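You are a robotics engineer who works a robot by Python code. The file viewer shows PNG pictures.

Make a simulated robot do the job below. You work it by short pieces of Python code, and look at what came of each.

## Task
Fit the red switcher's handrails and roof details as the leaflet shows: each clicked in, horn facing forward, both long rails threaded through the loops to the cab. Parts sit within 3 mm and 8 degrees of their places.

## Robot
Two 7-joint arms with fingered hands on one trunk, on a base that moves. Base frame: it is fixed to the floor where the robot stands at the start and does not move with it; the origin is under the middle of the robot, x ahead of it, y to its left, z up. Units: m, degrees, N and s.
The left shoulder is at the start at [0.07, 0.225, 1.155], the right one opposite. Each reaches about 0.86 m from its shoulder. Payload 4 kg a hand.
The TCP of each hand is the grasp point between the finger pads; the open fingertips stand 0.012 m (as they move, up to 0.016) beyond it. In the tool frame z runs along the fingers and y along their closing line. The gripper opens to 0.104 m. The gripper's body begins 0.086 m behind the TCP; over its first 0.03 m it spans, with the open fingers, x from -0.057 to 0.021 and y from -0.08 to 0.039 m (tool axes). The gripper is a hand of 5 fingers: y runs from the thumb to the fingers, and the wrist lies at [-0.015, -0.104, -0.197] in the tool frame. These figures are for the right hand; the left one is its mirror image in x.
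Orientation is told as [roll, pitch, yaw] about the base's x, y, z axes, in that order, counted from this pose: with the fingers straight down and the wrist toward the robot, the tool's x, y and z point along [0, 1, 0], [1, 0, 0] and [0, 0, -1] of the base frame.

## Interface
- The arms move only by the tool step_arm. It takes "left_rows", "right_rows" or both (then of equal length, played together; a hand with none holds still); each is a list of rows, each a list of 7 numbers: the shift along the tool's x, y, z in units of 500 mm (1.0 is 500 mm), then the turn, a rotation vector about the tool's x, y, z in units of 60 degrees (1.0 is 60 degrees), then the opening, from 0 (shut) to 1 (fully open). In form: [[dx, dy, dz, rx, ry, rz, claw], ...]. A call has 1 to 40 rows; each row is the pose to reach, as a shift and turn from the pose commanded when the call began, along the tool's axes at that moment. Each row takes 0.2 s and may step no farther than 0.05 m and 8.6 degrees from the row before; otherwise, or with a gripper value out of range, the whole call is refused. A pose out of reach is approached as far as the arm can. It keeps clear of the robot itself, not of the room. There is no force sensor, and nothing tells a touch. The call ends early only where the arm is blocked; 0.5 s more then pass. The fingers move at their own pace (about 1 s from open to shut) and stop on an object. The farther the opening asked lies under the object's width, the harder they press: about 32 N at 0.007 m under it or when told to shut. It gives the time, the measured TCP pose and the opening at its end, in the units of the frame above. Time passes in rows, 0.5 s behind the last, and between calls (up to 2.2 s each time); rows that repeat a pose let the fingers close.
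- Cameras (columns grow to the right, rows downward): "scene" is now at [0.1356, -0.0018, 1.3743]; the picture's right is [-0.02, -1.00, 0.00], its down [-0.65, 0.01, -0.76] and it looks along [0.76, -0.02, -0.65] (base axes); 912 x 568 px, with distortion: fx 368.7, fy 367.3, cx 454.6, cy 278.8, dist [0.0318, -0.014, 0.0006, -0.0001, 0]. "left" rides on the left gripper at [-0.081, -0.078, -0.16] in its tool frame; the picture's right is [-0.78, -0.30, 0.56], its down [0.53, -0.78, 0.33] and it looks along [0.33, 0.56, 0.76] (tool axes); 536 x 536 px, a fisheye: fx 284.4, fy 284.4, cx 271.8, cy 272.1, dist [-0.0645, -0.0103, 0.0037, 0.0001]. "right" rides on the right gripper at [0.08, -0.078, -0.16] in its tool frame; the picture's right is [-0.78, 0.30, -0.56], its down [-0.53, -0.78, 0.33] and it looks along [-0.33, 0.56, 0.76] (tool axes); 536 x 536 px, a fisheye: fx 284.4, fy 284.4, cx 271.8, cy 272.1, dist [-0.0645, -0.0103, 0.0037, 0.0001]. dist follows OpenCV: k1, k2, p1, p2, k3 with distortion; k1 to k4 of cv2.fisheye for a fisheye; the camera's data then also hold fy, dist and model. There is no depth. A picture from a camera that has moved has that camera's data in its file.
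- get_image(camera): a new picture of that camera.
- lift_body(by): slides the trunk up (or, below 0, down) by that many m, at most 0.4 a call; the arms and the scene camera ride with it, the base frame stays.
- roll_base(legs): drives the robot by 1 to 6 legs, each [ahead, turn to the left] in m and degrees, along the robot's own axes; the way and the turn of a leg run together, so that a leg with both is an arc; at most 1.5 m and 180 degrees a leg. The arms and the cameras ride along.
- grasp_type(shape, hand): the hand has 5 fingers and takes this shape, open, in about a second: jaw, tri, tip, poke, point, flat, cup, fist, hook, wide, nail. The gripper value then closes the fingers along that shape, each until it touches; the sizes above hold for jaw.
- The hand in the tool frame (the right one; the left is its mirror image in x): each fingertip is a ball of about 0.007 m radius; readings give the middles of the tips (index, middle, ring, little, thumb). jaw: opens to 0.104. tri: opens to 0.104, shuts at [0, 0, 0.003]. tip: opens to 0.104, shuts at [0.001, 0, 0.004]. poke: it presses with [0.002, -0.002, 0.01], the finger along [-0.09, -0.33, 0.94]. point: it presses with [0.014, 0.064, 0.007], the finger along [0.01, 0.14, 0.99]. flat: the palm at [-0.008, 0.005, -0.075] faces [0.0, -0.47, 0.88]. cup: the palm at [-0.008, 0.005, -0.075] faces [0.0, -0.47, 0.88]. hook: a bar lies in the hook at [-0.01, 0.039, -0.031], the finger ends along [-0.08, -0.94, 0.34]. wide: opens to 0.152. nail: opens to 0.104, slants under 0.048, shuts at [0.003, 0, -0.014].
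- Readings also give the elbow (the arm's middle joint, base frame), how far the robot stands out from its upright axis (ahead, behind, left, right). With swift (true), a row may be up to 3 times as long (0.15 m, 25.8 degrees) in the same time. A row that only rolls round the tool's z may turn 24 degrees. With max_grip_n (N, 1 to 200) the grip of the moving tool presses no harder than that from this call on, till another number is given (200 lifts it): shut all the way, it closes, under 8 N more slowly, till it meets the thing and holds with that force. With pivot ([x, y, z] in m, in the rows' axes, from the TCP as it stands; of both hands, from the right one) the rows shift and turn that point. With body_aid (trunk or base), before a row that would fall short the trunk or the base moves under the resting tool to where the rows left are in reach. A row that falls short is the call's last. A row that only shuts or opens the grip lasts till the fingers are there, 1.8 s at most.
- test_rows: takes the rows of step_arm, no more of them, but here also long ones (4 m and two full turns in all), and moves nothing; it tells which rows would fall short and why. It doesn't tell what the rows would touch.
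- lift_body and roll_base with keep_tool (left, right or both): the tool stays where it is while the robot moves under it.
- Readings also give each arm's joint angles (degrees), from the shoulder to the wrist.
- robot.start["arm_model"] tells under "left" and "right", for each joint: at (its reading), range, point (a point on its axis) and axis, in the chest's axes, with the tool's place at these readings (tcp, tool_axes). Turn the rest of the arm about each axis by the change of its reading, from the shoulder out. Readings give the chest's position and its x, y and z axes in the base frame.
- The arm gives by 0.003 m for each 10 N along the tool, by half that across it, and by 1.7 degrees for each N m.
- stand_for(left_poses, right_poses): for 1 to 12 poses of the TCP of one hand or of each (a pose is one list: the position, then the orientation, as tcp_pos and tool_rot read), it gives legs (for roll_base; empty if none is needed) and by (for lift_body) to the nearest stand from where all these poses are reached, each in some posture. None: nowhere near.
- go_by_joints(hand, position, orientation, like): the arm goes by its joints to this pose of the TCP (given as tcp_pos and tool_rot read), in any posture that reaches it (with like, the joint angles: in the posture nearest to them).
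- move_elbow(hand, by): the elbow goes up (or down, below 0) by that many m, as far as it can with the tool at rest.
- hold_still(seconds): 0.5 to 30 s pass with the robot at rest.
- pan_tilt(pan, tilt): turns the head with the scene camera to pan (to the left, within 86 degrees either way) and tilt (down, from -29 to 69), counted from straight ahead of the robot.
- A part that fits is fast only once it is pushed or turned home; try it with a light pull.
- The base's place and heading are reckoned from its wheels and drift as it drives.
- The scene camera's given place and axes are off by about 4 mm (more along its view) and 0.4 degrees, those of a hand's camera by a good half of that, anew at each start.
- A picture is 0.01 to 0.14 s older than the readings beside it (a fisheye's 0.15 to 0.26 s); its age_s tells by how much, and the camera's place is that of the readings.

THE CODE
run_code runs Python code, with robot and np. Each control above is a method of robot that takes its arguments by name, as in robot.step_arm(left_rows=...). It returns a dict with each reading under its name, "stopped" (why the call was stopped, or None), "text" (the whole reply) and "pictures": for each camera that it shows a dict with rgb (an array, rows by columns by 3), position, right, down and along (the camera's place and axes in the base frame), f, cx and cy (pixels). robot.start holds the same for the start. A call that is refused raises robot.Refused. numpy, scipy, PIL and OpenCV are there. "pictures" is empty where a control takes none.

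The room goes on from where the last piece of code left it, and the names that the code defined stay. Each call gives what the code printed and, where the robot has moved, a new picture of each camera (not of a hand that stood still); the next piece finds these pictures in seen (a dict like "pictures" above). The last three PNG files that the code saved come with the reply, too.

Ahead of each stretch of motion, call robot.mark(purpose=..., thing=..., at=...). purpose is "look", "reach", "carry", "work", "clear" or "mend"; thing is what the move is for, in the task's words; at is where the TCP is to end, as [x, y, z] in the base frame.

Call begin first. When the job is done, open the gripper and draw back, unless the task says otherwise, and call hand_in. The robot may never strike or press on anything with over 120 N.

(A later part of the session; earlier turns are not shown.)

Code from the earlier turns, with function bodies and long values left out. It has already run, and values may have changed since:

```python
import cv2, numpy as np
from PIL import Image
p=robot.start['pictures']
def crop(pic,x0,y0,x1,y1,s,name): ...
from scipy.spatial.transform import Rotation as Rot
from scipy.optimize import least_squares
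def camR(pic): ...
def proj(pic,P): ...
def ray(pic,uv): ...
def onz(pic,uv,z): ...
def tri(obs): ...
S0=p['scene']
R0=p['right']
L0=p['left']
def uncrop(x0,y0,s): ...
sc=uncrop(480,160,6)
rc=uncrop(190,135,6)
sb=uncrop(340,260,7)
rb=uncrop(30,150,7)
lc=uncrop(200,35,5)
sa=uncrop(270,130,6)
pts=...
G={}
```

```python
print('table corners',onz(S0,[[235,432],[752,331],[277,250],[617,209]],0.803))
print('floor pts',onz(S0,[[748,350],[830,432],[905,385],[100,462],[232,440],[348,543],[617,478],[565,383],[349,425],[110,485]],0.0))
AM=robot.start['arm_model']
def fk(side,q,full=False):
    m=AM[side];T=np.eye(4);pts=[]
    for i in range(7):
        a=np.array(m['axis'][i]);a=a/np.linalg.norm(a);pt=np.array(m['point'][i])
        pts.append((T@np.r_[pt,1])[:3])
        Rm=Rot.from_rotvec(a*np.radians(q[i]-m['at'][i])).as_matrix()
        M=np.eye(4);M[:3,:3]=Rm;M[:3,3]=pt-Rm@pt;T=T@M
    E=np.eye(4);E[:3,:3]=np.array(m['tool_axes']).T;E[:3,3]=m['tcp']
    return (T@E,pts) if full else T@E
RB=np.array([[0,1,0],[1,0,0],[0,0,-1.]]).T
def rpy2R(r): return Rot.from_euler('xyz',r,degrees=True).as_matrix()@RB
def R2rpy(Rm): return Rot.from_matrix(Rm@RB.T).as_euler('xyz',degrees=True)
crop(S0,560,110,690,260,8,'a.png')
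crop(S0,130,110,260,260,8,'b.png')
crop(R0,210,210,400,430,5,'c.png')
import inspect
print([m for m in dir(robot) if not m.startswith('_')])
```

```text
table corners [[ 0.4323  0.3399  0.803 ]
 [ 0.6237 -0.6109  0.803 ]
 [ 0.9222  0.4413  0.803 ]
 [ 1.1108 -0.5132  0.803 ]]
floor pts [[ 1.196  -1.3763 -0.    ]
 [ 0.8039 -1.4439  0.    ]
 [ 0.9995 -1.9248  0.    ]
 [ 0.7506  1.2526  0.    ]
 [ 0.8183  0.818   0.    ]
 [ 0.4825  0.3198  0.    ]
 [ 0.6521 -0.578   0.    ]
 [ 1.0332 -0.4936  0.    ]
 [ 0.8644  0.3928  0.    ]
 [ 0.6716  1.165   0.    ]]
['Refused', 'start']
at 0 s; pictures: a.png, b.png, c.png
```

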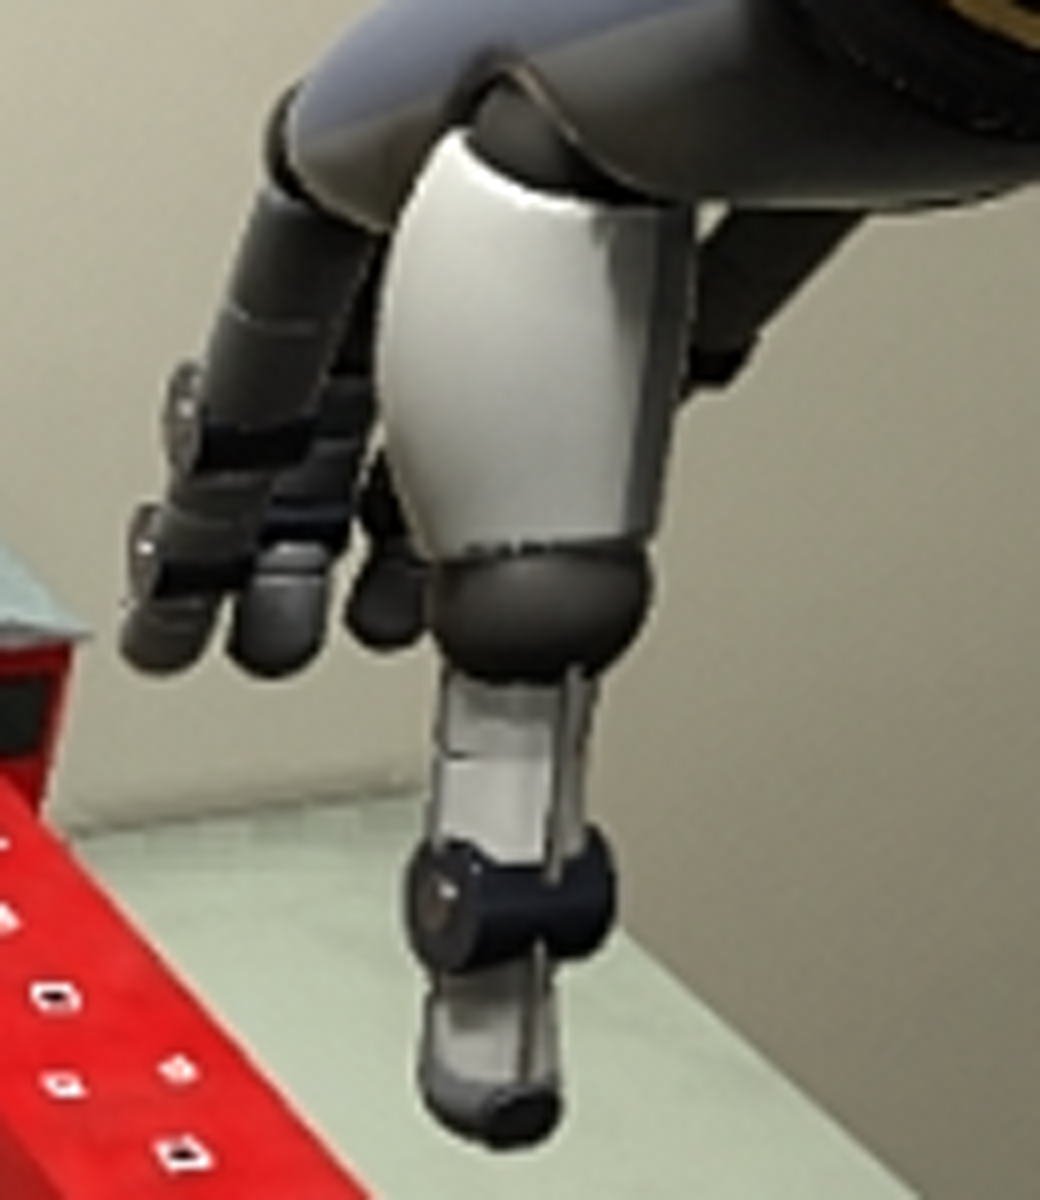

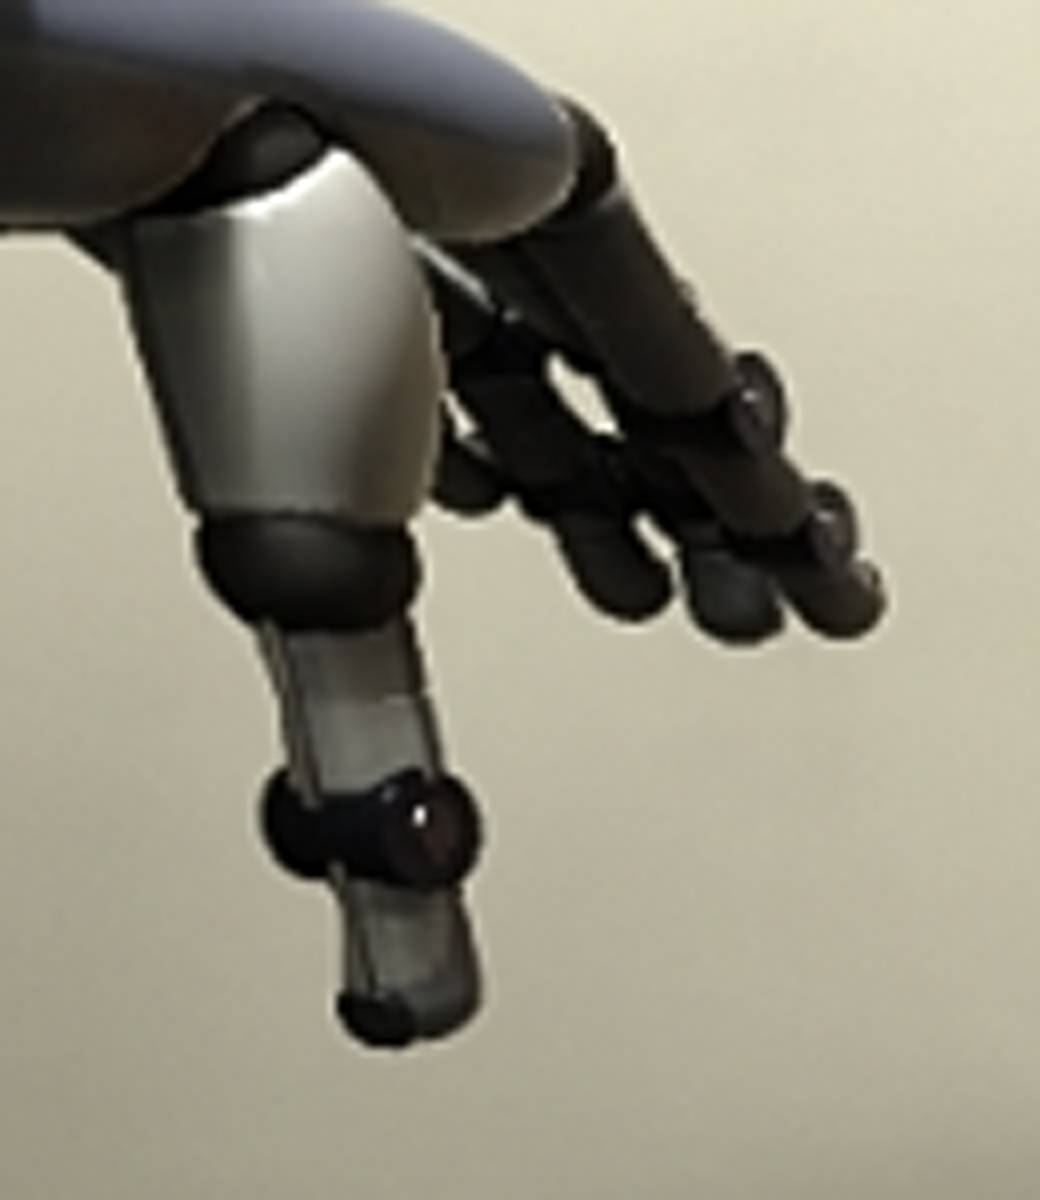

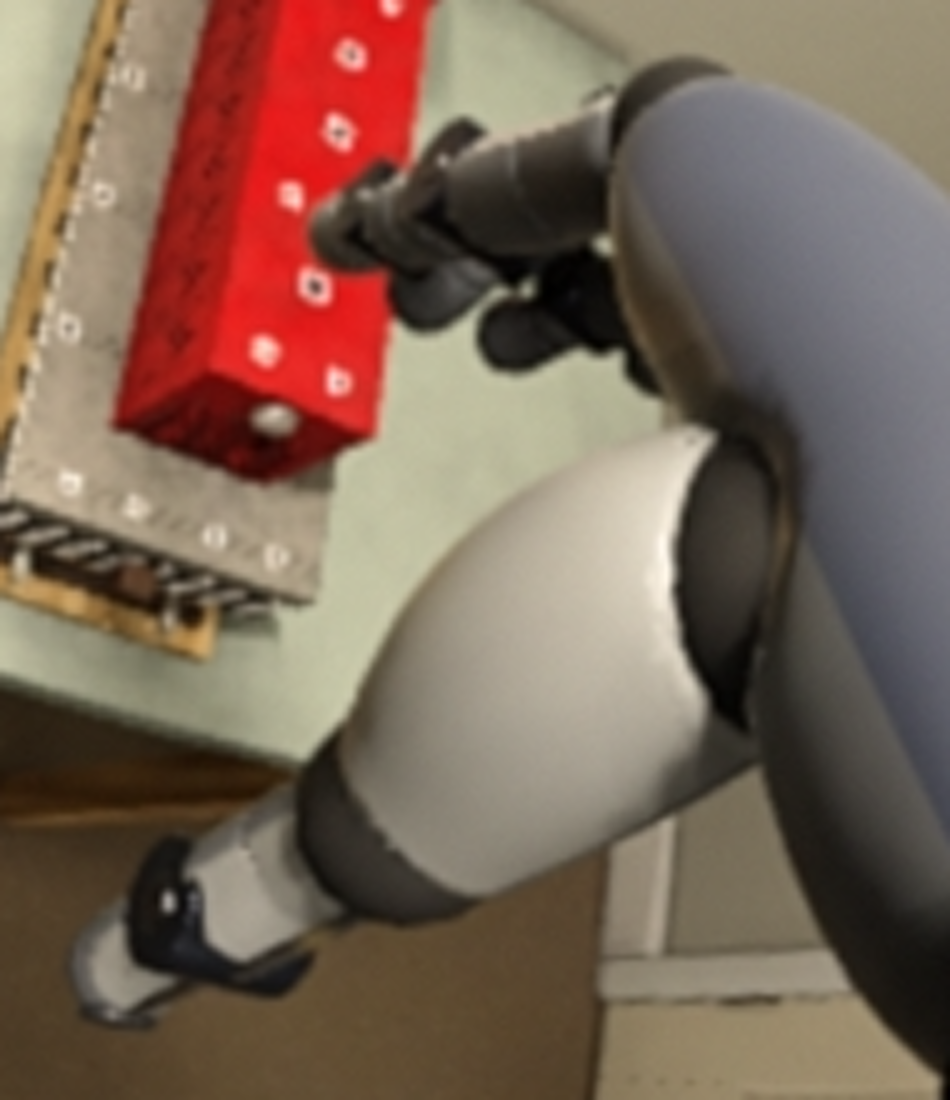

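```python
def ik(side,pos,Rm,q0,w=0.02):
    rng=np.array(AM[side]['range']);mid=rng.mean(1);half=(rng[:,1]-rng[:,0])/2
    def f(q):
        T=fk(side,q)
        return np.r_[(T[:3,3]-pos)*100,Rot.from_matrix(T[:3,:3]@Rm.T).as_rotvec()*20,w*((q-mid)/half)**3*5]
    r=least_squares(f,np.clip(q0,rng[:,0]+1,rng[:,1]-1),bounds=(rng[:,0],rng[:,1]))
    e=f(r.x);return r.x,np.linalg.norm(e[:3])*10,np.degrees(np.linalg.norm(e[3:6])/20)
qL=np.array(robot.start['left_joint angles']);qR=np.array(robot.start['right_joint angles'])
tests=[('right',(0.577,-0.054,0.875),(0,0,0)),('right',(0.765,-0.435,0.94),(0,-15,0)),('right',(0.60,-0.435,0.94),(0,0,0)),('right',(0.80,-0.365,1.05),(0,0,0)),
('left',(0.62,0.035,0.875),(0,0,0)),('left',(0.765,-0.32,0.94),(0,-15,0)),('left',(0.60,-0.32,0.94),(0,0,0)),
('left',(0.73,-0.17,0.85),(0,0,0)),('left',(0.38,-0.32,0.94),(0,0,-90)),('left',(0.38,-0.435,0.94),(0,0,-90)),('left',(0.57,-0.435,0.94),(0,0,-90)),
('right',(0.73,-0.17,0.85),(0,0,0)),('right',(0.38,-0.32,0.94),(0,0,-90)),('right',(0.57,-0.32,0.94),(0,0,-90)),('right',(0.38,-0.435,0.94),(0,0,-90)),('right',(0.57,-0.435,0.94),(0,0,-90))]
for bu,bv,bz in [(0.08,-0.28,1.155),(0.08,-0.28,1.25)]:
    print('stand',bu,bv,bz)
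    for s,P,r in tests:
        q,e1,e2=ik(s,np.array(P)-[bu,bv,bz],rpy2R(r),qL if s=='left' else qR)
        print(s,P,r,np.round(q),round(e1,1),round(e2,1),'elbow',np.round(fk(s,q,True)[1][3]+[bu,bv,bz],2))
```

```text
stand 0.08 -0.28 1.155
right (0.577, -0.054, 0.875) (0, 0, 0) [  87.  -20. -103.   70. -126.   80.  -83.] 0.0 0.0 elbow [ 0.45 -0.37  1.14]
right (0.765, -0.435, 0.94) (0, -15, 0) [  91.   38. -100.   93. -141.   57. -105.] 0.0 0.0 elbow [ 0.42 -0.69  1.16]
right (0.6, -0.435, 0.94) (0, 0, 0) [  95.   48.  -99.  121. -127.   75. -100.] 0.0 0.0 elbow [ 0.38 -0.74  1.17]
right (0.8, -0.365, 1.05) (0, 0, 0) [ 104.   17.  -98.   63. -104.   67. -130.] 0.0 0.0 elbow [ 0.46 -0.58  1.23]
left (0.62, 0.035, 0.875) (0, 0, 0) [ 56.  68. -64. 112.  49. -63.  49.] 0.0 0.0 elbow [0.27 0.24 1.08]
left (0.765, -0.32, 0.94) (0, -15, 0) [ 78.   8. -82.  76.  29. -74.  73.] 0.0 0.0 elbow [ 0.47 -0.03  1.09]
left (0.6, -0.32, 0.94) (0, 0, 0) [  96.   13. -100.  104.   57.  -82.   96.] 0.0 0.0 elbow [0.47 0.   1.19]
left (0.73, -0.17, 0.85) (0, 0, 0) [ 69.  29. -78.  85.  40. -70.  60.] 0.0 0.0 elbow [0.43 0.09 1.05]
left (0.38, -0.32, 0.94) (0, 0, -90) [ 78.  29. -82. 133.  75. -62.  14.] 0.0 0.0 elbow [0.44 0.09 1.09]
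left (0.38, -0.435, 0.94) (0, 0, -90) [ 82.   7. -87. 117.  71. -61.  22.] 0.0 0.0 elbow [ 0.48 -0.03  1.11]
left (0.57, -0.435, 0.94) (0, 0, -90) [ 79.   6. -79.  80.  89. -63. -19.] 0.0 0.0 elbow [ 0.48 -0.04  1.1 ]
right (0.73, -0.17, 0.85) (0, 0, 0) [  85.   -7. -104.   56. -124.   63. -103.] 0.0 0.0 elbow [ 0.47 -0.45  1.12]
right (0.38, -0.32, 0.94) (0, 0, -90) [ 118.   -3. -112.  119.  -61.   92.   18.] 0.0 0.0 elbow [ 0.44 -0.47  1.3 ]
right (0.57, -0.32, 0.94) (0, 0, -90) [ 111.   -1. -120.   85.  -73.  100.  -14.] 0.0 0.0 elbow [ 0.46 -0.48  1.27]
right (0.38, -0.435, 0.94) (0, 0, -90) [ 121.   16. -120.  136.  -70.   90.   16.] 0.0 0.0 elbow [ 0.43 -0.58  1.31]
right (0.57, -0.435, 0.94) (0, 0, -90) [ 115.   17. -124.  100.  -80.   97.  -17.] 0.0 0.0 elbow [ 0.45 -0.58  1.28]
stand 0.08 -0.28 1.25
right (0.577, -0.054, 0.875) (0, 0, 0) [  73.  -22. -106.   61. -138.   76.  -83.] 0.0 0.0 elbow [ 0.44 -0.37  1.16]
right (0.765, -0.435, 0.94) (0, -15, 0) [  79.   35. -100.   88. -153.   52.  -99.] 0.0 0.0 elbow [ 0.43 -0.68  1.19]
right (0.6, -0.435, 0.94) (0, 0, 0) [  79.   47.  -99.  117. -142.   70.  -97.] 0.0 0.0 elbow [ 0.38 -0.73  1.2 ]
right (0.8, -0.365, 1.05) (0, 0, 0) [  95.   18. -100.   66. -112.   60. -124.] 0.0 0.0 elbow [ 0.47 -0.59  1.28]
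left (0.62, 0.035, 0.875) (0, 0, 0) [ 38.  61. -56. 105.  37. -55.  49.] 0.0 0.0 elbow [0.26 0.23 1.12]
left (0.765, -0.32, 0.94) (0, -15, 0) [ 64.   6. -77.  70.  14. -68.  71.] 0.0 0.0 elbow [ 0.45 -0.04  1.11]
left (0.6, -0.32, 0.94) (0, 0, 0) [ 77.  13. -96. 100.  39. -84.  92.] 0.0 0.0 elbow [0.47 0.   1.18]
left (0.73, -0.17, 0.85) (0, 0, 0) [ 54.  24. -69.  77.  28. -63.  56.] 0.0 0.0 elbow [0.4  0.06 1.08]
left (0.38, -0.32, 0.94) (0, 0, -90) [ 57.  30. -82. 129.  59. -63.   5.] 0.0 0.0 elbow [0.4  0.09 1.09]
left (0.38, -0.435, 0.94) (0, 0, -90) [ 62.   8. -87. 113.  56. -63.  13.] 0.0 0.0 elbow [ 0.44 -0.03  1.1 ]
left (0.57, -0.435, 0.94) (0, 0, -90) [ 68.   5. -79.  77.  81. -59. -25.] 0.0 0.0 elbow [ 0.46 -0.05  1.13]
right (0.73, -0.17, 0.85) (0, 0, 0) [  74.  -11. -106.   44. -131.   55. -103.] 0.0 0.0 elbow [ 0.46 -0.42  1.15]
right (0.38, -0.32, 0.94) (0, 0, -90) [ 100.   -5. -118.  115.  -77.   93.   24.] 0.0 0.0 elbow [ 0.47 -0.46  1.29]
right (0.57, -0.32, 0.94) (0, 0, -90) [  97.   -1. -120.   82.  -85.   98.  -11.] 0.0 0.0 elbow [ 0.48 -0.48  1.28]
right (0.38, -0.435, 0.94) (0, 0, -90) [ 103.   13. -127.  132.  -87.   90.   23.] 0.0 0.0 elbow [ 0.47 -0.57  1.31]
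right (0.57, -0.435, 0.94) (0, 0, -90) [ 100.   17. -124.   97.  -92.   95.  -13.] 0.0 0.0 elbow [ 0.47 -0.58  1.3 ]
at 0 s; pictures: none, as the robot has not moved
```

```python
robot.mark(purpose='reach',thing='stand in front of the switcher and its parts board',at=[0.655,-0.30,1.166])
r=robot.roll_base(legs=[[0,-57.3],[0.279,0],[0,69.3]])
print(r['text'])
```

```text
time_s: 7.6
left_tcp_pos: [0.6223, 0.1548, 1.1499]
left_tool_rot: [0.0, 0.1, 11.6]
left_gripper_width: 0.1038
left_shape: jaw
left_fingertips: [[-0.0058, 0.058, 0.0031], [0.0114, 0.059, 0.0037], [0.0279, 0.06, -0.0003], [0.0426, 0.0567, -0.0188], [-0.0005, -0.0591, 0.0028]]
left_joint angles: [73.3, 43.5, -26.8, 105.4, 57.3, -115.1, 33.5]
left_elbow: [0.3669, 0.2668, 1.1016]
right_tcp_pos: [0.6542, -0.302, 1.1671]
right_tool_rot: [0.1, -0.1, 11.5]
right_gripper_width: 0.1036
right_shape: jaw
right_fingertips: [[0.0055, 0.0577, 0.0032], [-0.0105, 0.0593, 0.0044], [-0.0284, 0.0592, 0.0], [-0.0431, 0.0579, -0.0189], [0.0003, -0.0586, 0.0027]]
right_joint angles: [94.5, 41.5, -53.1, 116.0, -106.6, 112.1, -116.6]
right_elbow: [0.5562, -0.5899, 1.1849]
trunk travel left (down, up): [-0.65, 0.29]
robot x, y, heading: [0.1508, -0.2334, 11.5]
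stands out: [0.615, 0.27, 0.526, 0.509]
chest position: [0.1504, -0.2338, 1.1544]
chest axes: [[0.98, 0.1991, -0.0002], [-0.1991, 0.98, 0.0004], [0.0003, -0.0004, 1.0]]
head pan, tilt: [-1.2, 40.8]
at 8 s; pictures: scene, right, left
```

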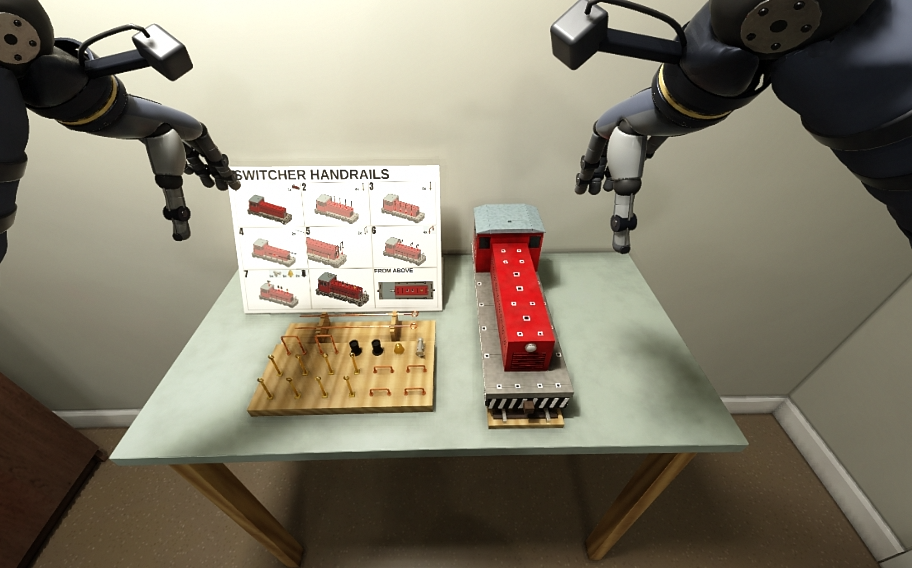

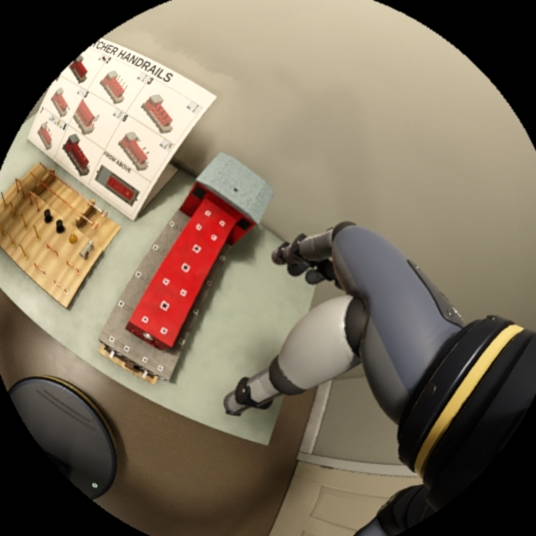

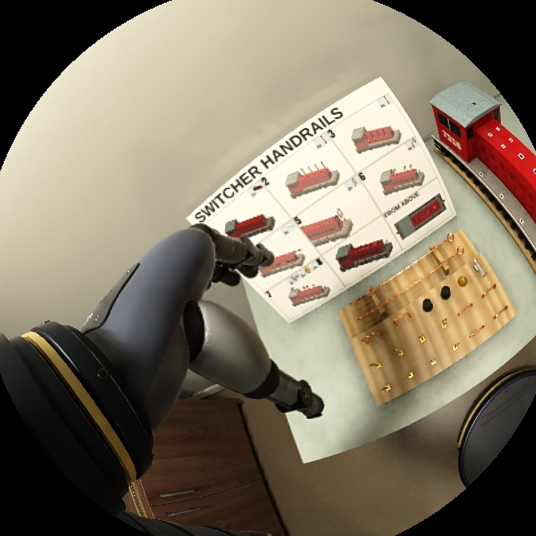

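```python
def snap(cam,n=4):
    acc=None;ps=[]
    for i in range(n):
        r=robot.get_image(camera=cam);p=r['pictures'][cam];ps.append(p)
        acc=p['rgb'].astype(np.float32) if acc is None else acc+p['rgb']
    q=dict(ps[-1]);q['f32']=acc/n;q['rgb']=np.clip(acc/n+.5,0,255).astype(np.uint8);q['cam']=cam
    q['diff']=float(np.abs(ps[0]['rgb'].astype(float)-ps[-1]['rgb']).mean());q['pd']=ps[0]['position']-ps[-1]['position']
    return q
S1=snap('scene',6);R1=snap('right',6);L1=snap('left',6)
for q in (S1,R1,L1): print(q['diff'],q['pd'],q['position'],q['along'])
rr=robot.get_image(camera='left');print(rr.keys());print(rr['text'])
def rect(pic,O,A,B,w,h,name=None):
    # resample the plane O + s*A + t*B
    s,t=np.meshgrid((np.arange(w)+.5)/w,(np.arange(h)+.5)/h)
    P=O+s.reshape(-1,1)*A+t.reshape(-1,1)*B
    uv=proj(pic,P).astype(np.float32)
    im=cv2.remap(pic['rgb'],uv[:,0].reshape(h,w),uv[:,1].reshape(h,w),cv2.INTER_LANCZOS4)
    if name: Image.fromarray(im).save(name)
    return im
crop(S1,225,160,450,320,7,'a.png')
crop(S1,240,300,445,420,7,'b.png')
crop(S1,460,195,585,435,5,'c.png')
```

```text
0.8141267193806111 [0. 0. 0.] [ 0.2831 -0.2091  1.3743] [ 0.7449  0.135  -0.6533]
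5.202251336600579 [0. 0. 0.] [ 0.561  -0.2378  1.3271] [ 0.6114 -0.2176 -0.7609]
4.300658554243707 [0. 0. 0.] [0.5623 0.0603 1.3101] [ 0.4766  0.439  -0.7616]
dict_keys(['stopped', 'text', 'taken', 'pictures'])
taken
at 8 s; pictures: a.png, b.png, c.png
```

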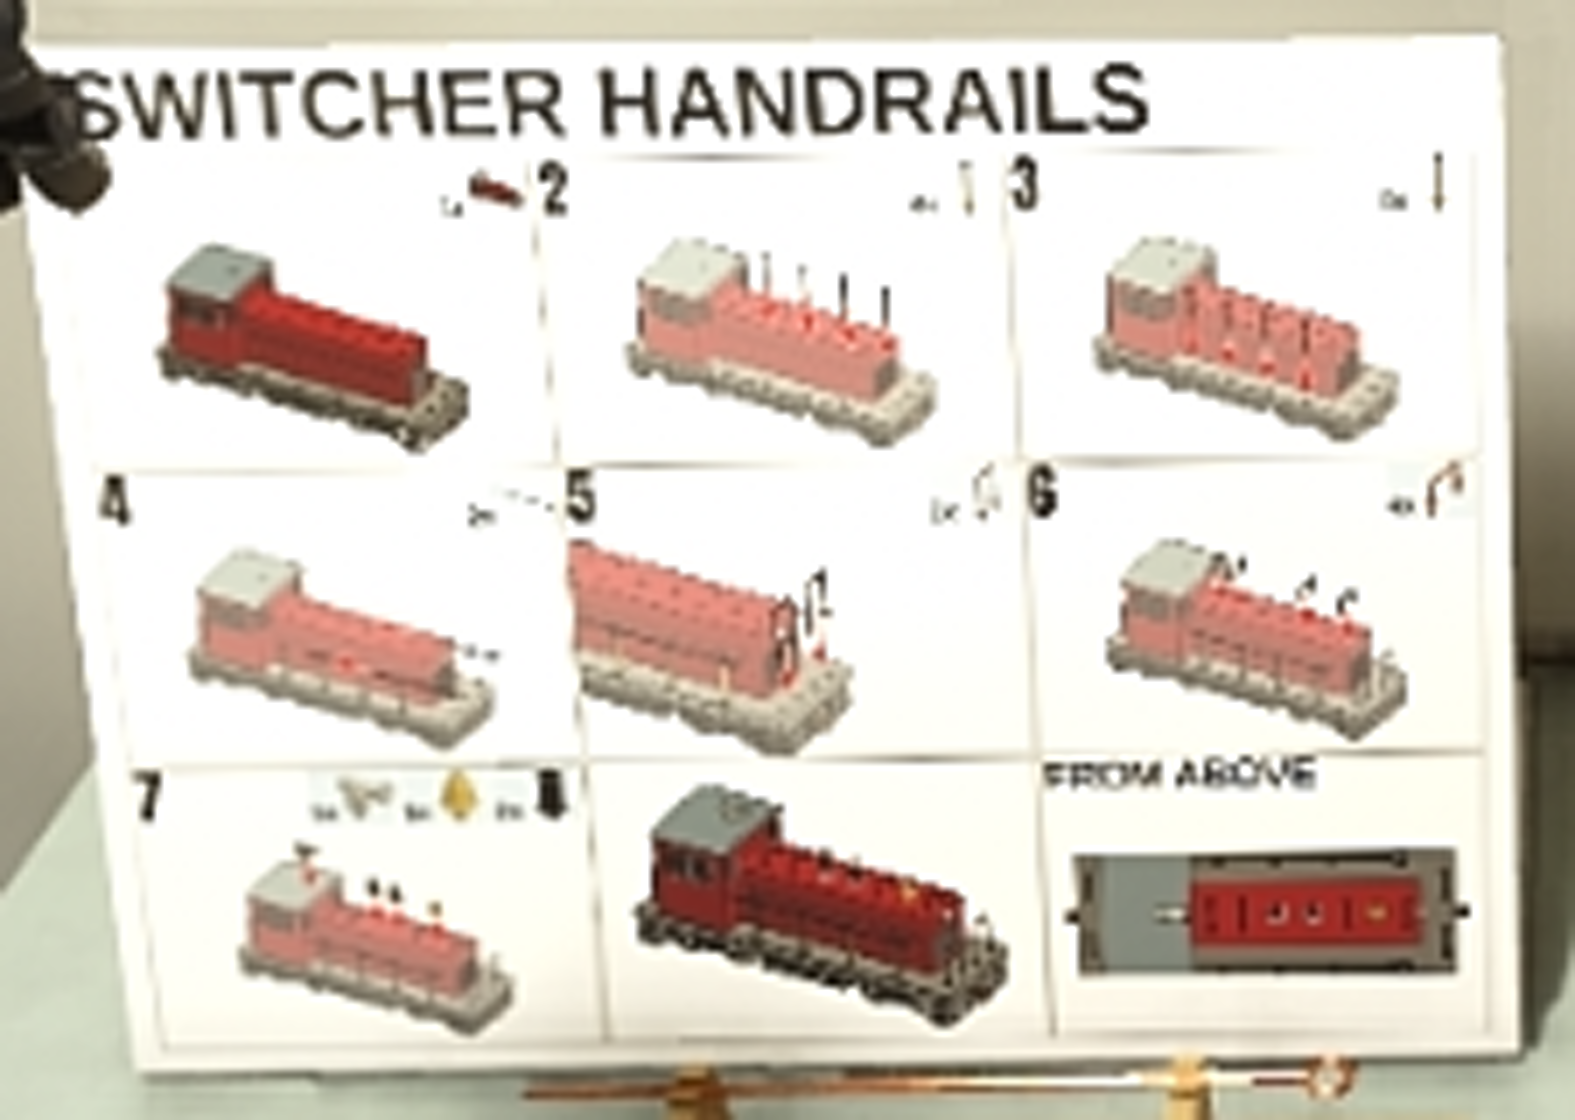

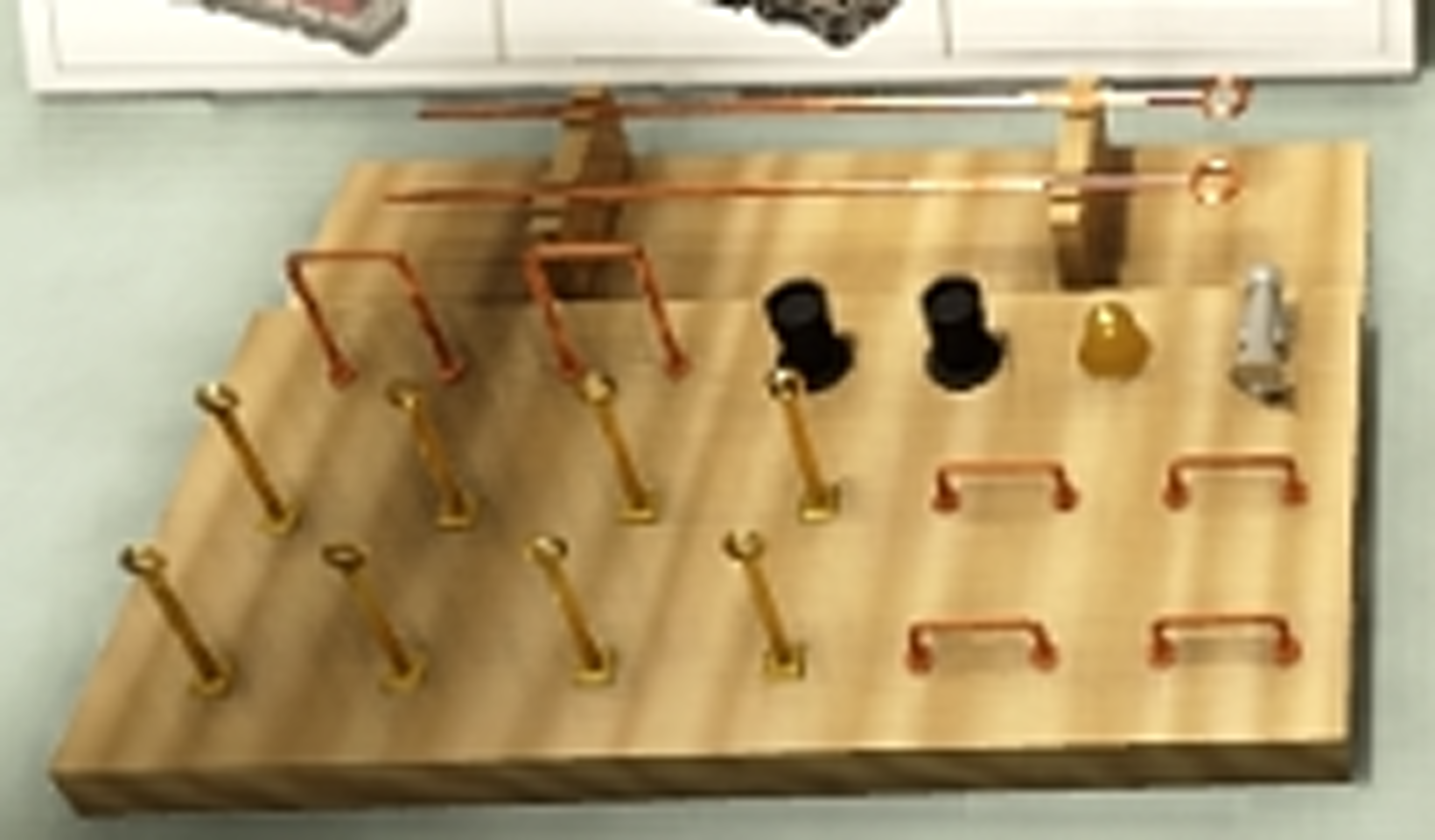

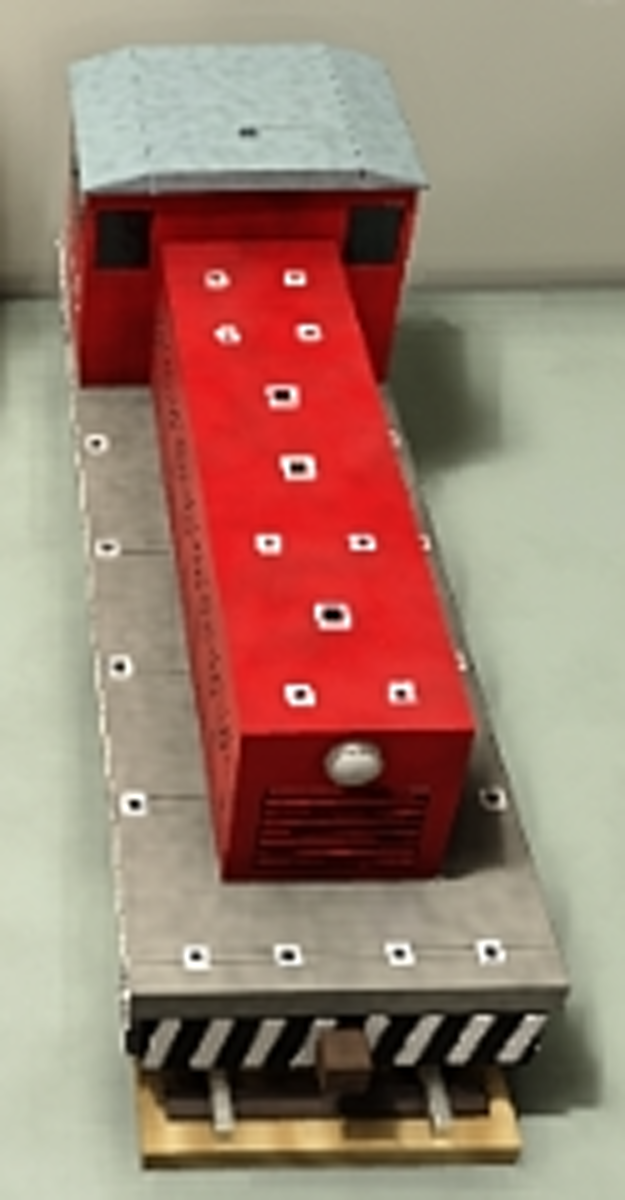

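```python
PSI=11.5
RW=Rot.from_euler('z',PSI,degrees=True).as_matrix()   # W -> base
def toW(pic):
    q=dict(pic)
    for k in ('position','right','down','along'): q[k]=RW.T@np.asarray(pic[k])
    U,_,Vt=np.linalg.svd(camR(q));M=U@Vt
    q['right'],q['down'],q['along']=M[:,0],M[:,1],M[:,2]
    return q
S1w,R1w,L1w=toW(S1),toW(R1),toW(L1)
def top(pic,u0,u1,v0,v1,z,ppm=4,name=None):
    # picture up = +u, picture left = +v
    w=int(round((v1-v0)*1000*ppm));h=int(round((u1-u0)*1000*ppm))
    return rect(pic,np.array([u1,v1,z]),np.array([0,v0-v1,0]),np.array([u0-u1,0,0]),w,h,name)
crop(R1w,90,145,280,390,5,'a.png')
crop(L1w,330,220,525,410,7,'b.png')
crop(L1w,425,75,536,270,6,'c.png')
```

```text
at 8 s; pictures: a.png, b.png, c.png
```

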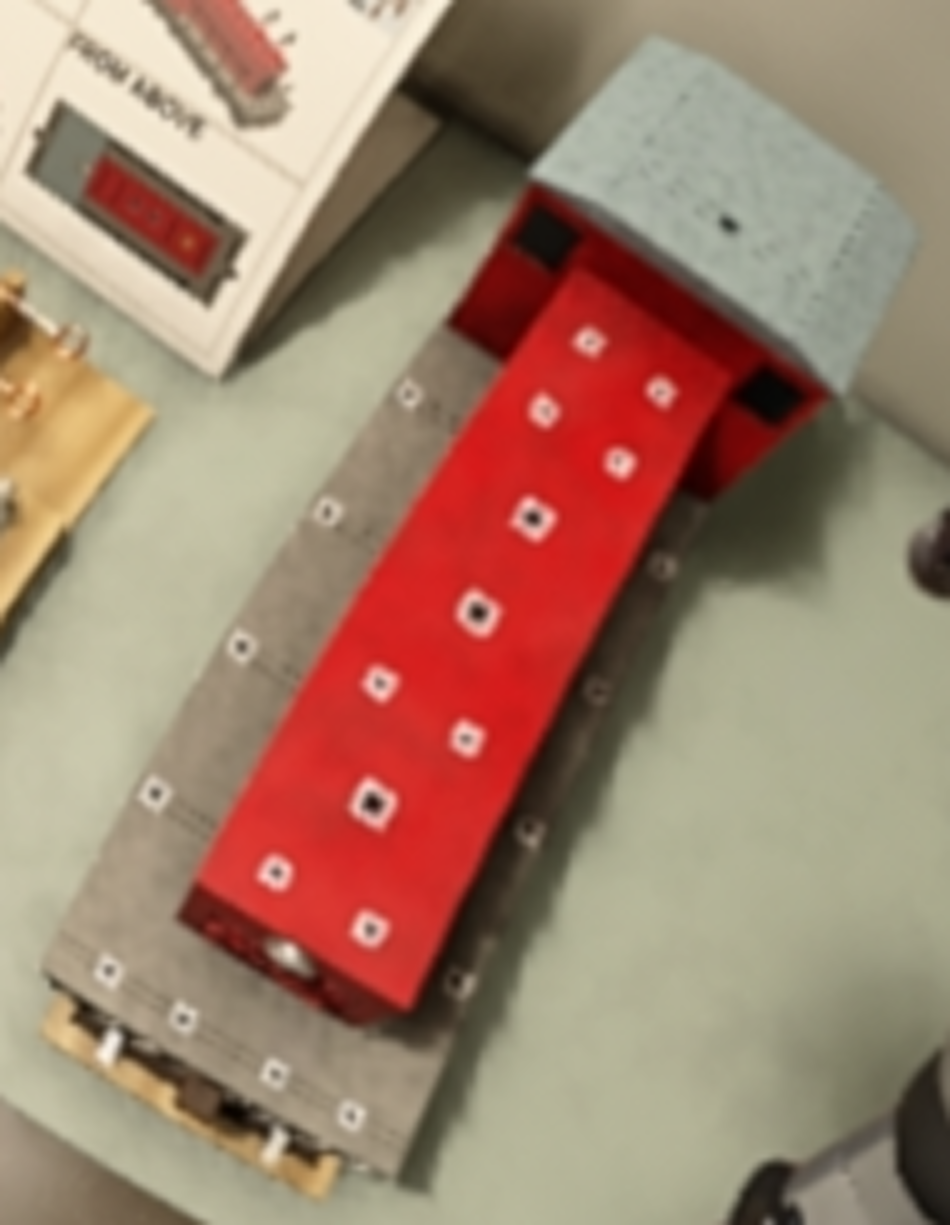

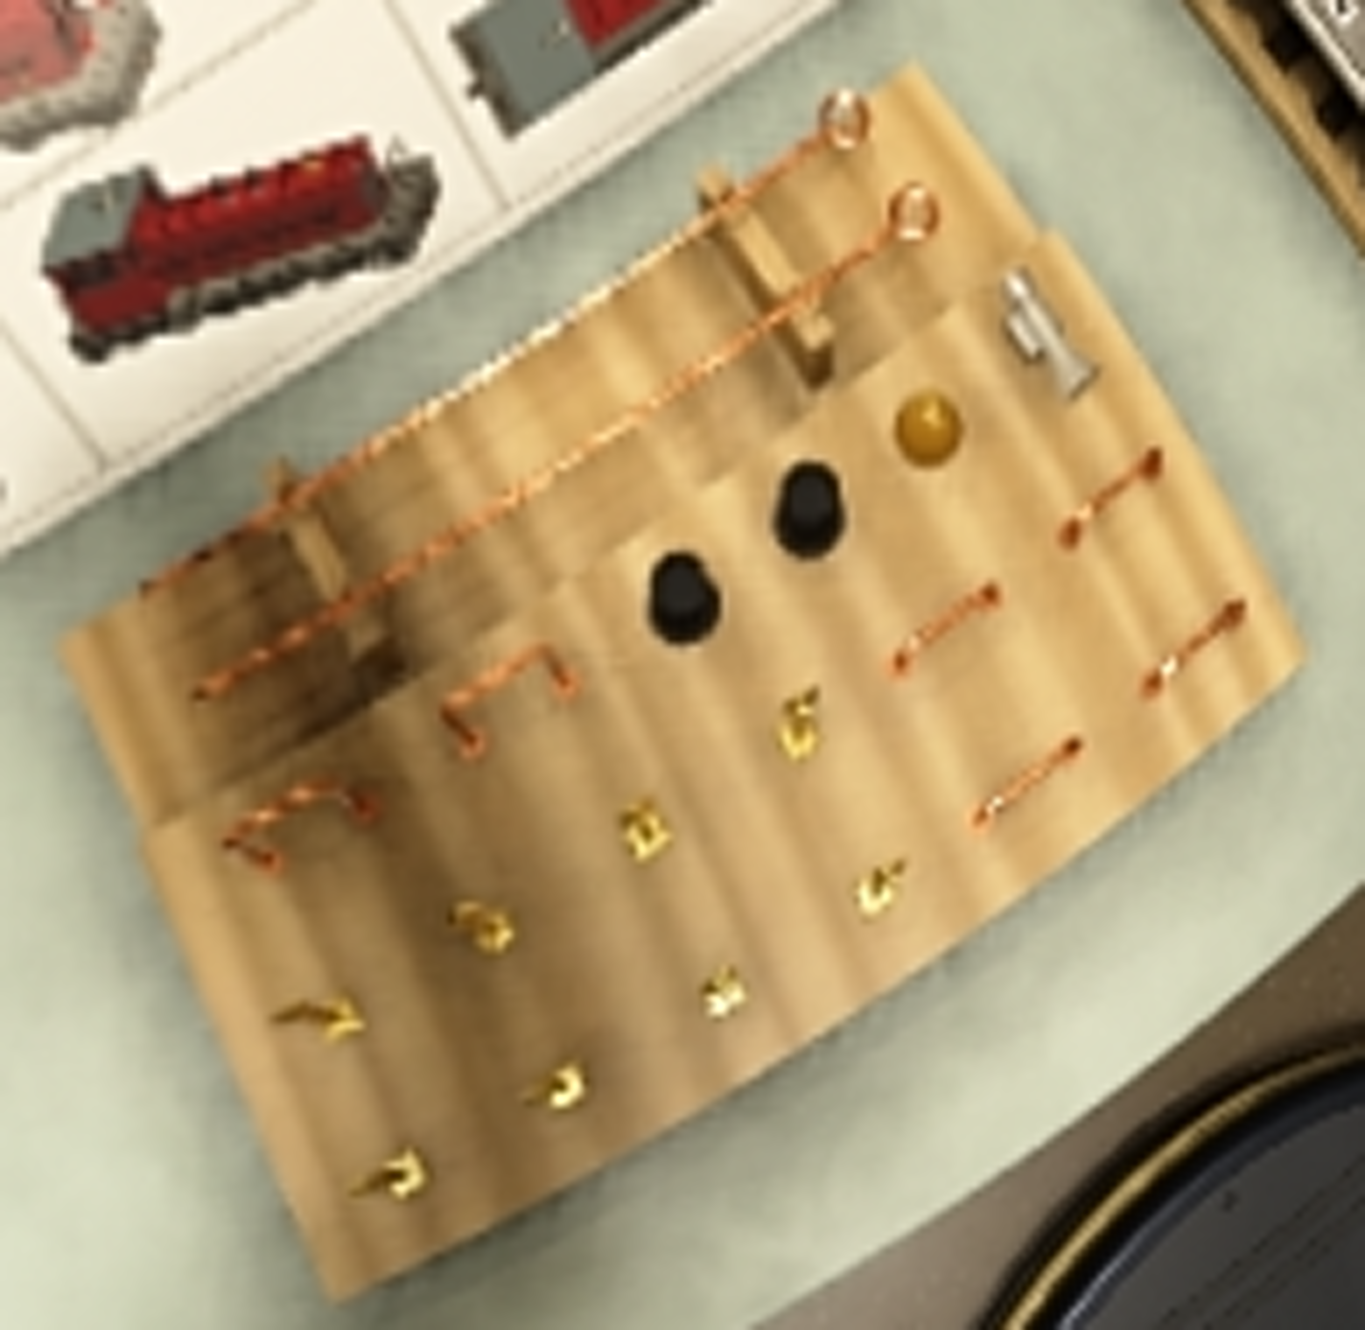

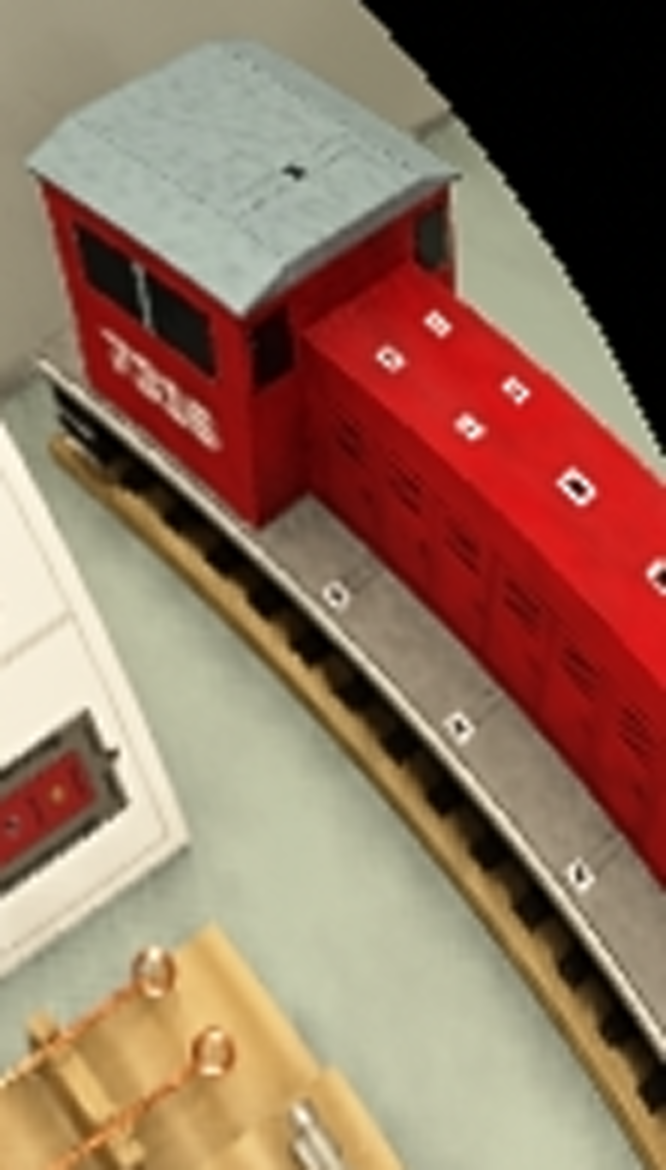

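```python
VIEWS={'S1':S1w,'R1':R1w,'L1':L1w}
OBS={}   # (view,point)->(uv,sigma)
def addobs(view,unc,d,s=0.35):
    for k,xy in d.items(): OBS[(view,k)]=(unc(*xy),s)
addobs('S1',uncrop(460,195,5),dict(horn=(248,131),g1a=(216,278),g1b=(294,277),g2a=(228,333),g2b=(309,331),st1=(282,395),st2=(298,467),g3a=(268,543),g3b=(362,542),bell=(332,615),g4a=(300,694),g4b=(401,692),L1=(96,442),L2=(107,547),L3=(119,666),L4=(133,803),R4=(493,797),e1=(196,956),e2=(288,955),e3=(399,953),e4=(491,951)))
addobs('R1',uncrop(90,145,5),dict(horn=(729,223),g1a=(589,342),g1b=(661,391),g2a=(543,410),g2b=(620,462),st1=(533,517),st2=(478,612),g3a=(380,682),g3b=(466,738),bell=(373,803),g4a=(275,873),g4b=(370,929),L1=(407,394),L2=(328,512),L3=(241,646),L4=(154,793),R1=(664,567),R2=(597,691),R3=(529,830),R4=(459,983),e1=(108,970),e2=(183,1018),e3=(275,1073),e4=(350,1114)))
addobs('L1',uncrop(425,75,6),dict(horn=(294,172),g1a=(390,357),g1b=(438,323),g2a=(469,427),g2b=(515,390),st1=(576,487),L1=(337,595),L2=(458,727),L3=(580,875)))
addobs('S1',uncrop(460,195,5),dict(hFL=(240,733),hFR=(473,731),hFLb=(222,881),cabLb=(81,385),roofFL=(80,192),roofFR=(430,186),dFL=(133,992),dFR=(568,987),hBL=(163,242)),0.6)
addobs('R1',uncrop(90,145,5),dict(hFL=(195,883),hFR=(410,1010),hFLb=(175,917),cabLb=(448,323),roofFL=(528,177),roofFR=(845,397),dFL=(42,968),dFR=(400,1175),hBL=(578,264)),0.6)
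addobs('L1',uncrop(425,75,6),dict(cabLb=(258,527),roofFL=(243,314),roofFR=(461,177),hBL=(303,332)),0.6)
addobs('S1',uncrop(240,300,7),dict(s00=(211,682),s01=(402,676),s02=(592,668),s03=(784,662),s10=(279,520),s11=(456,514),s12=(637,508),s13=(817,503),
  knob1=(1215,182),knob2=(1224,96),tip1=(385,198),tip2=(419,114),bFL=(52,770),bFR=(1345,740),bBR=(1368,143),bBL=(350,163),
  A1a=(920,657),A1b=(1044,654),A2a=(1162,652),A2b=(1287,650),A3a=(945,497),A3b=(1065,494),A4a=(1176,492),A4b=(1295,489),H1a=(342,374),H1b=(452,371),H2b=(677,364),k1top=(795,303),k2top=(952,298)),0.5)
addobs('L1',uncrop(330,220,7),dict(s00=(405,1175),s01=(563,1087),s02=(724,993),s03=(877,893),s10=(341,1017),s11=(493,930),s12=(647,835),s13=(798,737),
  knob1=(914,212),knob2=(845,118),tip1=(193,697),tip2=(142,592),bFL=(338,1303),bFR=(1305,657),bBR=(915,62),bBL=(57,640),
  A1a=(982,817),A1b=(1072,748),A2a=(1153,685),A2b=(1232,613),A3a=(900,663),A3b=(989,597),A4a=(1070,535),A4b=(1152,466),H1a=(268,858),H1b=(366,806),H2b=(567,684),k1top=(679,580),k2top=(808,488)),0.6)
def corrected(pic,c,e):
    q=dict(pic);M=camR(pic)
    M2=M@Rot.from_rotvec(c[:3]+e[:3]).as_matrix()
    q['position']=pic['position']+M@c[3:6]+e[3:6]
    q['right'],q['down'],q['along']=M2[:,0],M2[:,1],M2[:,2]
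    return q
DECK=['L1','L2','L3','L4','R1','R2','R3','R4','e1','e2','e3','e4'];HOOD=['g1a','g1b','g2a','g2b','g3a','g3b','g4a','g4b','st1','st2','bell']
PT={};CC={c:np.zeros(6) for c in('scene','left','right')};VE={}
def BA(verbose=True):
    global PT
    names=sorted({k for v,k in OBS});vs=sorted({v for v,k in OBS})
    for k in names:
        if k not in PT:
            o=[(VIEWS[v],OBS[(v,k)][0]) for v in vs if (v,k) in OBS]
            PT[k]=tri(o)[0] if len(o)>1 else onz(o[0][0],o[0][1],0.89 if k in DECK else 0.963 if k in HOOD else 0.828)[0]
    cams=['scene','left','right'];ni={k:i for i,k in enumerate(names)}
    x0=np.r_[np.concatenate([CC[c] for c in cams]),np.concatenate([VE.get(v,np.zeros(6)) for v in vs]),np.concatenate([PT[k] for k in names])]
    per={v:([ni[k] for k in names if (v,k) in OBS],np.array([OBS[(v,k)][0] for k in names if (v,k) in OBS]),np.array([OBS[(v,k)][1] for k in names if (v,k) in OBS])) for v in vs}
    groups=[[ni[k] for k in g if k in ni] for g in (DECK,HOOD,[k for k in names if len(k)==3 and k[0]=='s' and k[1] in '01'])]
    def f(x):
        C={c:x[6*i:6*i+6] for i,c in enumerate(cams)};E=x[18:18+6*len(vs)].reshape(-1,6);P=x[18+6*len(vs):].reshape(-1,3);out=[]
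        for j,v in enumerate(vs):
            q=corrected(VIEWS[v],C[VIEWS[v]['cam']],E[j]);i,uv,s=per[v]
            out.append(((proj(q,P[i])-uv)/s[:,None]).ravel())
        for c in cams:
            k=1 if c=='scene' else 0.55
            out.append(C[c]/(k*np.r_[[np.radians(.28)]*3,.0025,.0025,.004]))
        out.append((E/np.r_[[np.radians(.05)]*3,[.0008]*3]).ravel())
        for g in groups: out.append((P[g,2]-P[g,2].mean())/0.0001)
        out.append((P-x0[18+6*len(vs):].reshape(-1,3)).ravel()/0.05)
        return np.concatenate(out)
    r=least_squares(f,x0,x_scale=0.001,loss='soft_l1',f_scale=2.0);x=r.x
    for i,c in enumerate(cams): CC[c]=x[6*i:6*i+6]
    for j,v in enumerate(vs): VE[v]=x[18+6*j:24+6*j]
    for k in names: PT[k]=x[18+6*len(vs):].reshape(-1,3)[ni[k]]
    if verbose:
        for c in cams: print(c,np.degrees(CC[c][:3]).round(2),(CC[c][3:]*1000).round(1))
        for v in vs:
            i,uv,s=per[v];e=proj(cv(v),np.array([PT[names[a]] for a in i]))-uv
            print(v,'rms',np.sqrt((e**2).mean()).round(2),'dpose',np.degrees(VE[v][:3]).round(2),(VE[v][3:]*1000).round(1),[(names[a],e[b].round(1)) for b,a in enumerate(i) if np.abs(e[b]).max()>0.9])
def cv(v): return corrected(VIEWS[v],CC[VIEWS[v]['cam']],VE.get(v,np.zeros(6)))
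BA()
for k in sorted(PT): print(k,(PT[k]*1000).round(1))
```

```text
scene [-0.06 -0.23  0.24] [1.1 0.2 4.1]
left [-0.05  0.02 -0.02] [-0.4  0.6 -0.7]
right [-0.07  0.11  0.03] [ 0.3 -0.1  0.3]
L1 rms 0.13 dpose [-0.01  0.   -0.  ] [-0.2  0.2  0.1] []
R1 rms 0.16 dpose [-0.01  0.01  0.  ] [ 0.1 -0.1  0. ] []
S1 rms 0.13 dpose [-0.   -0.01  0.01] [ 0.1 -0.1 -0.1] []
A1a [ 581.7 -127.9  826.2]
A1b [ 581.8 -157.1  825.9]
A2a [ 581.4 -184.9  825.9]
A2b [ 582.2 -214.6  824.4]
A3a [ 626.6 -127.3  826.2]
A3b [ 626.8 -156.9  825.7]
A4a [ 626.4 -184.6  825.9]
A4b [ 626.4 -214.6  826.2]
H1a [673.5  38.  821.6]
H1b [672.3   9.  823. ]
H2b [671.3 -50.3 824.9]
L1 [ 789.6 -319.4  882.2]
L2 [ 730.6 -319.5  882.2]
L3 [ 671.  -319.4  882.2]
L4 [ 611.8 -319.1  882.2]
R1 [ 789.6 -437.3  882.2]
R2 [ 730.1 -435.9  882.2]
R3 [ 671.  -435.9  882.2]
R4 [ 611.4 -436.5  882.2]
bBL [761.5  67.8 808.1]
bBR [ 760.5 -229.8  808.2]
bFL [559.2  65.4 825.9]
bFR [ 559.6 -228.8  822.3]
bell [ 625.6 -377.8  955.4]
cabLb [ 825.4 -316.   883.1]
dFL [ 542.8 -313.2  881.6]
dFR [ 544.6 -444.6  877. ]
e1 [ 554.3 -332.9  882.2]
e2 [ 554.1 -360.8  882.2]
e3 [ 554.  -394.5  882.2]
e4 [ 554.2 -421.9  882.2]
g1a [ 799.8 -363.2  955.4]
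g1b [ 799.8 -392.9  955.4]
g2a [ 766.1 -363.1  955.4]
g2b [ 766.3 -393.   955.4]
g3a [ 657.4 -362.9  955.4]
g3b [ 657.1 -392.7  955.4]
g4a [ 593.8 -362.9  955.4]
g4b [ 594.1 -392.8  955.4]
hBL [ 823.6 -345.   956.4]
hFL [ 579.2 -344.2  955.9]
hFLb [ 581.1 -344.3  881.9]
hFR [ 580.3 -411.8  953.7]
horn [ 848.  -378.3  990.1]
k1top [671.8 -85.8 848.4]
k2top [ 672.5 -125.6  847.9]
knob1 [ 714.2 -190.6  844.1]
knob2 [ 746.  -190.8  844.3]
roofFL [ 820.2 -313.1  982.3]
roofFR [ 821.2 -444.4  981.3]
s00 [581.5  38.1 824.7]
s01 [581.8  -6.1 824.7]
s02 [581.9 -50.7 824.7]
s03 [582.  -95.6 824.7]
s10 [626.3  37.4 824.7]
s11 [626.6  -6.  824.7]
s12 [626.8 -50.6 824.7]
s13 [626.7 -95.3 824.7]
st1 [ 730.7 -377.9  955.4]
st2 [ 693.2 -377.9  955.4]
tip1 [714.9  33.4 844. ]
tip2 [746.5  33.6 843.7]
at 8 s; pictures: none, as the robot has not moved
```

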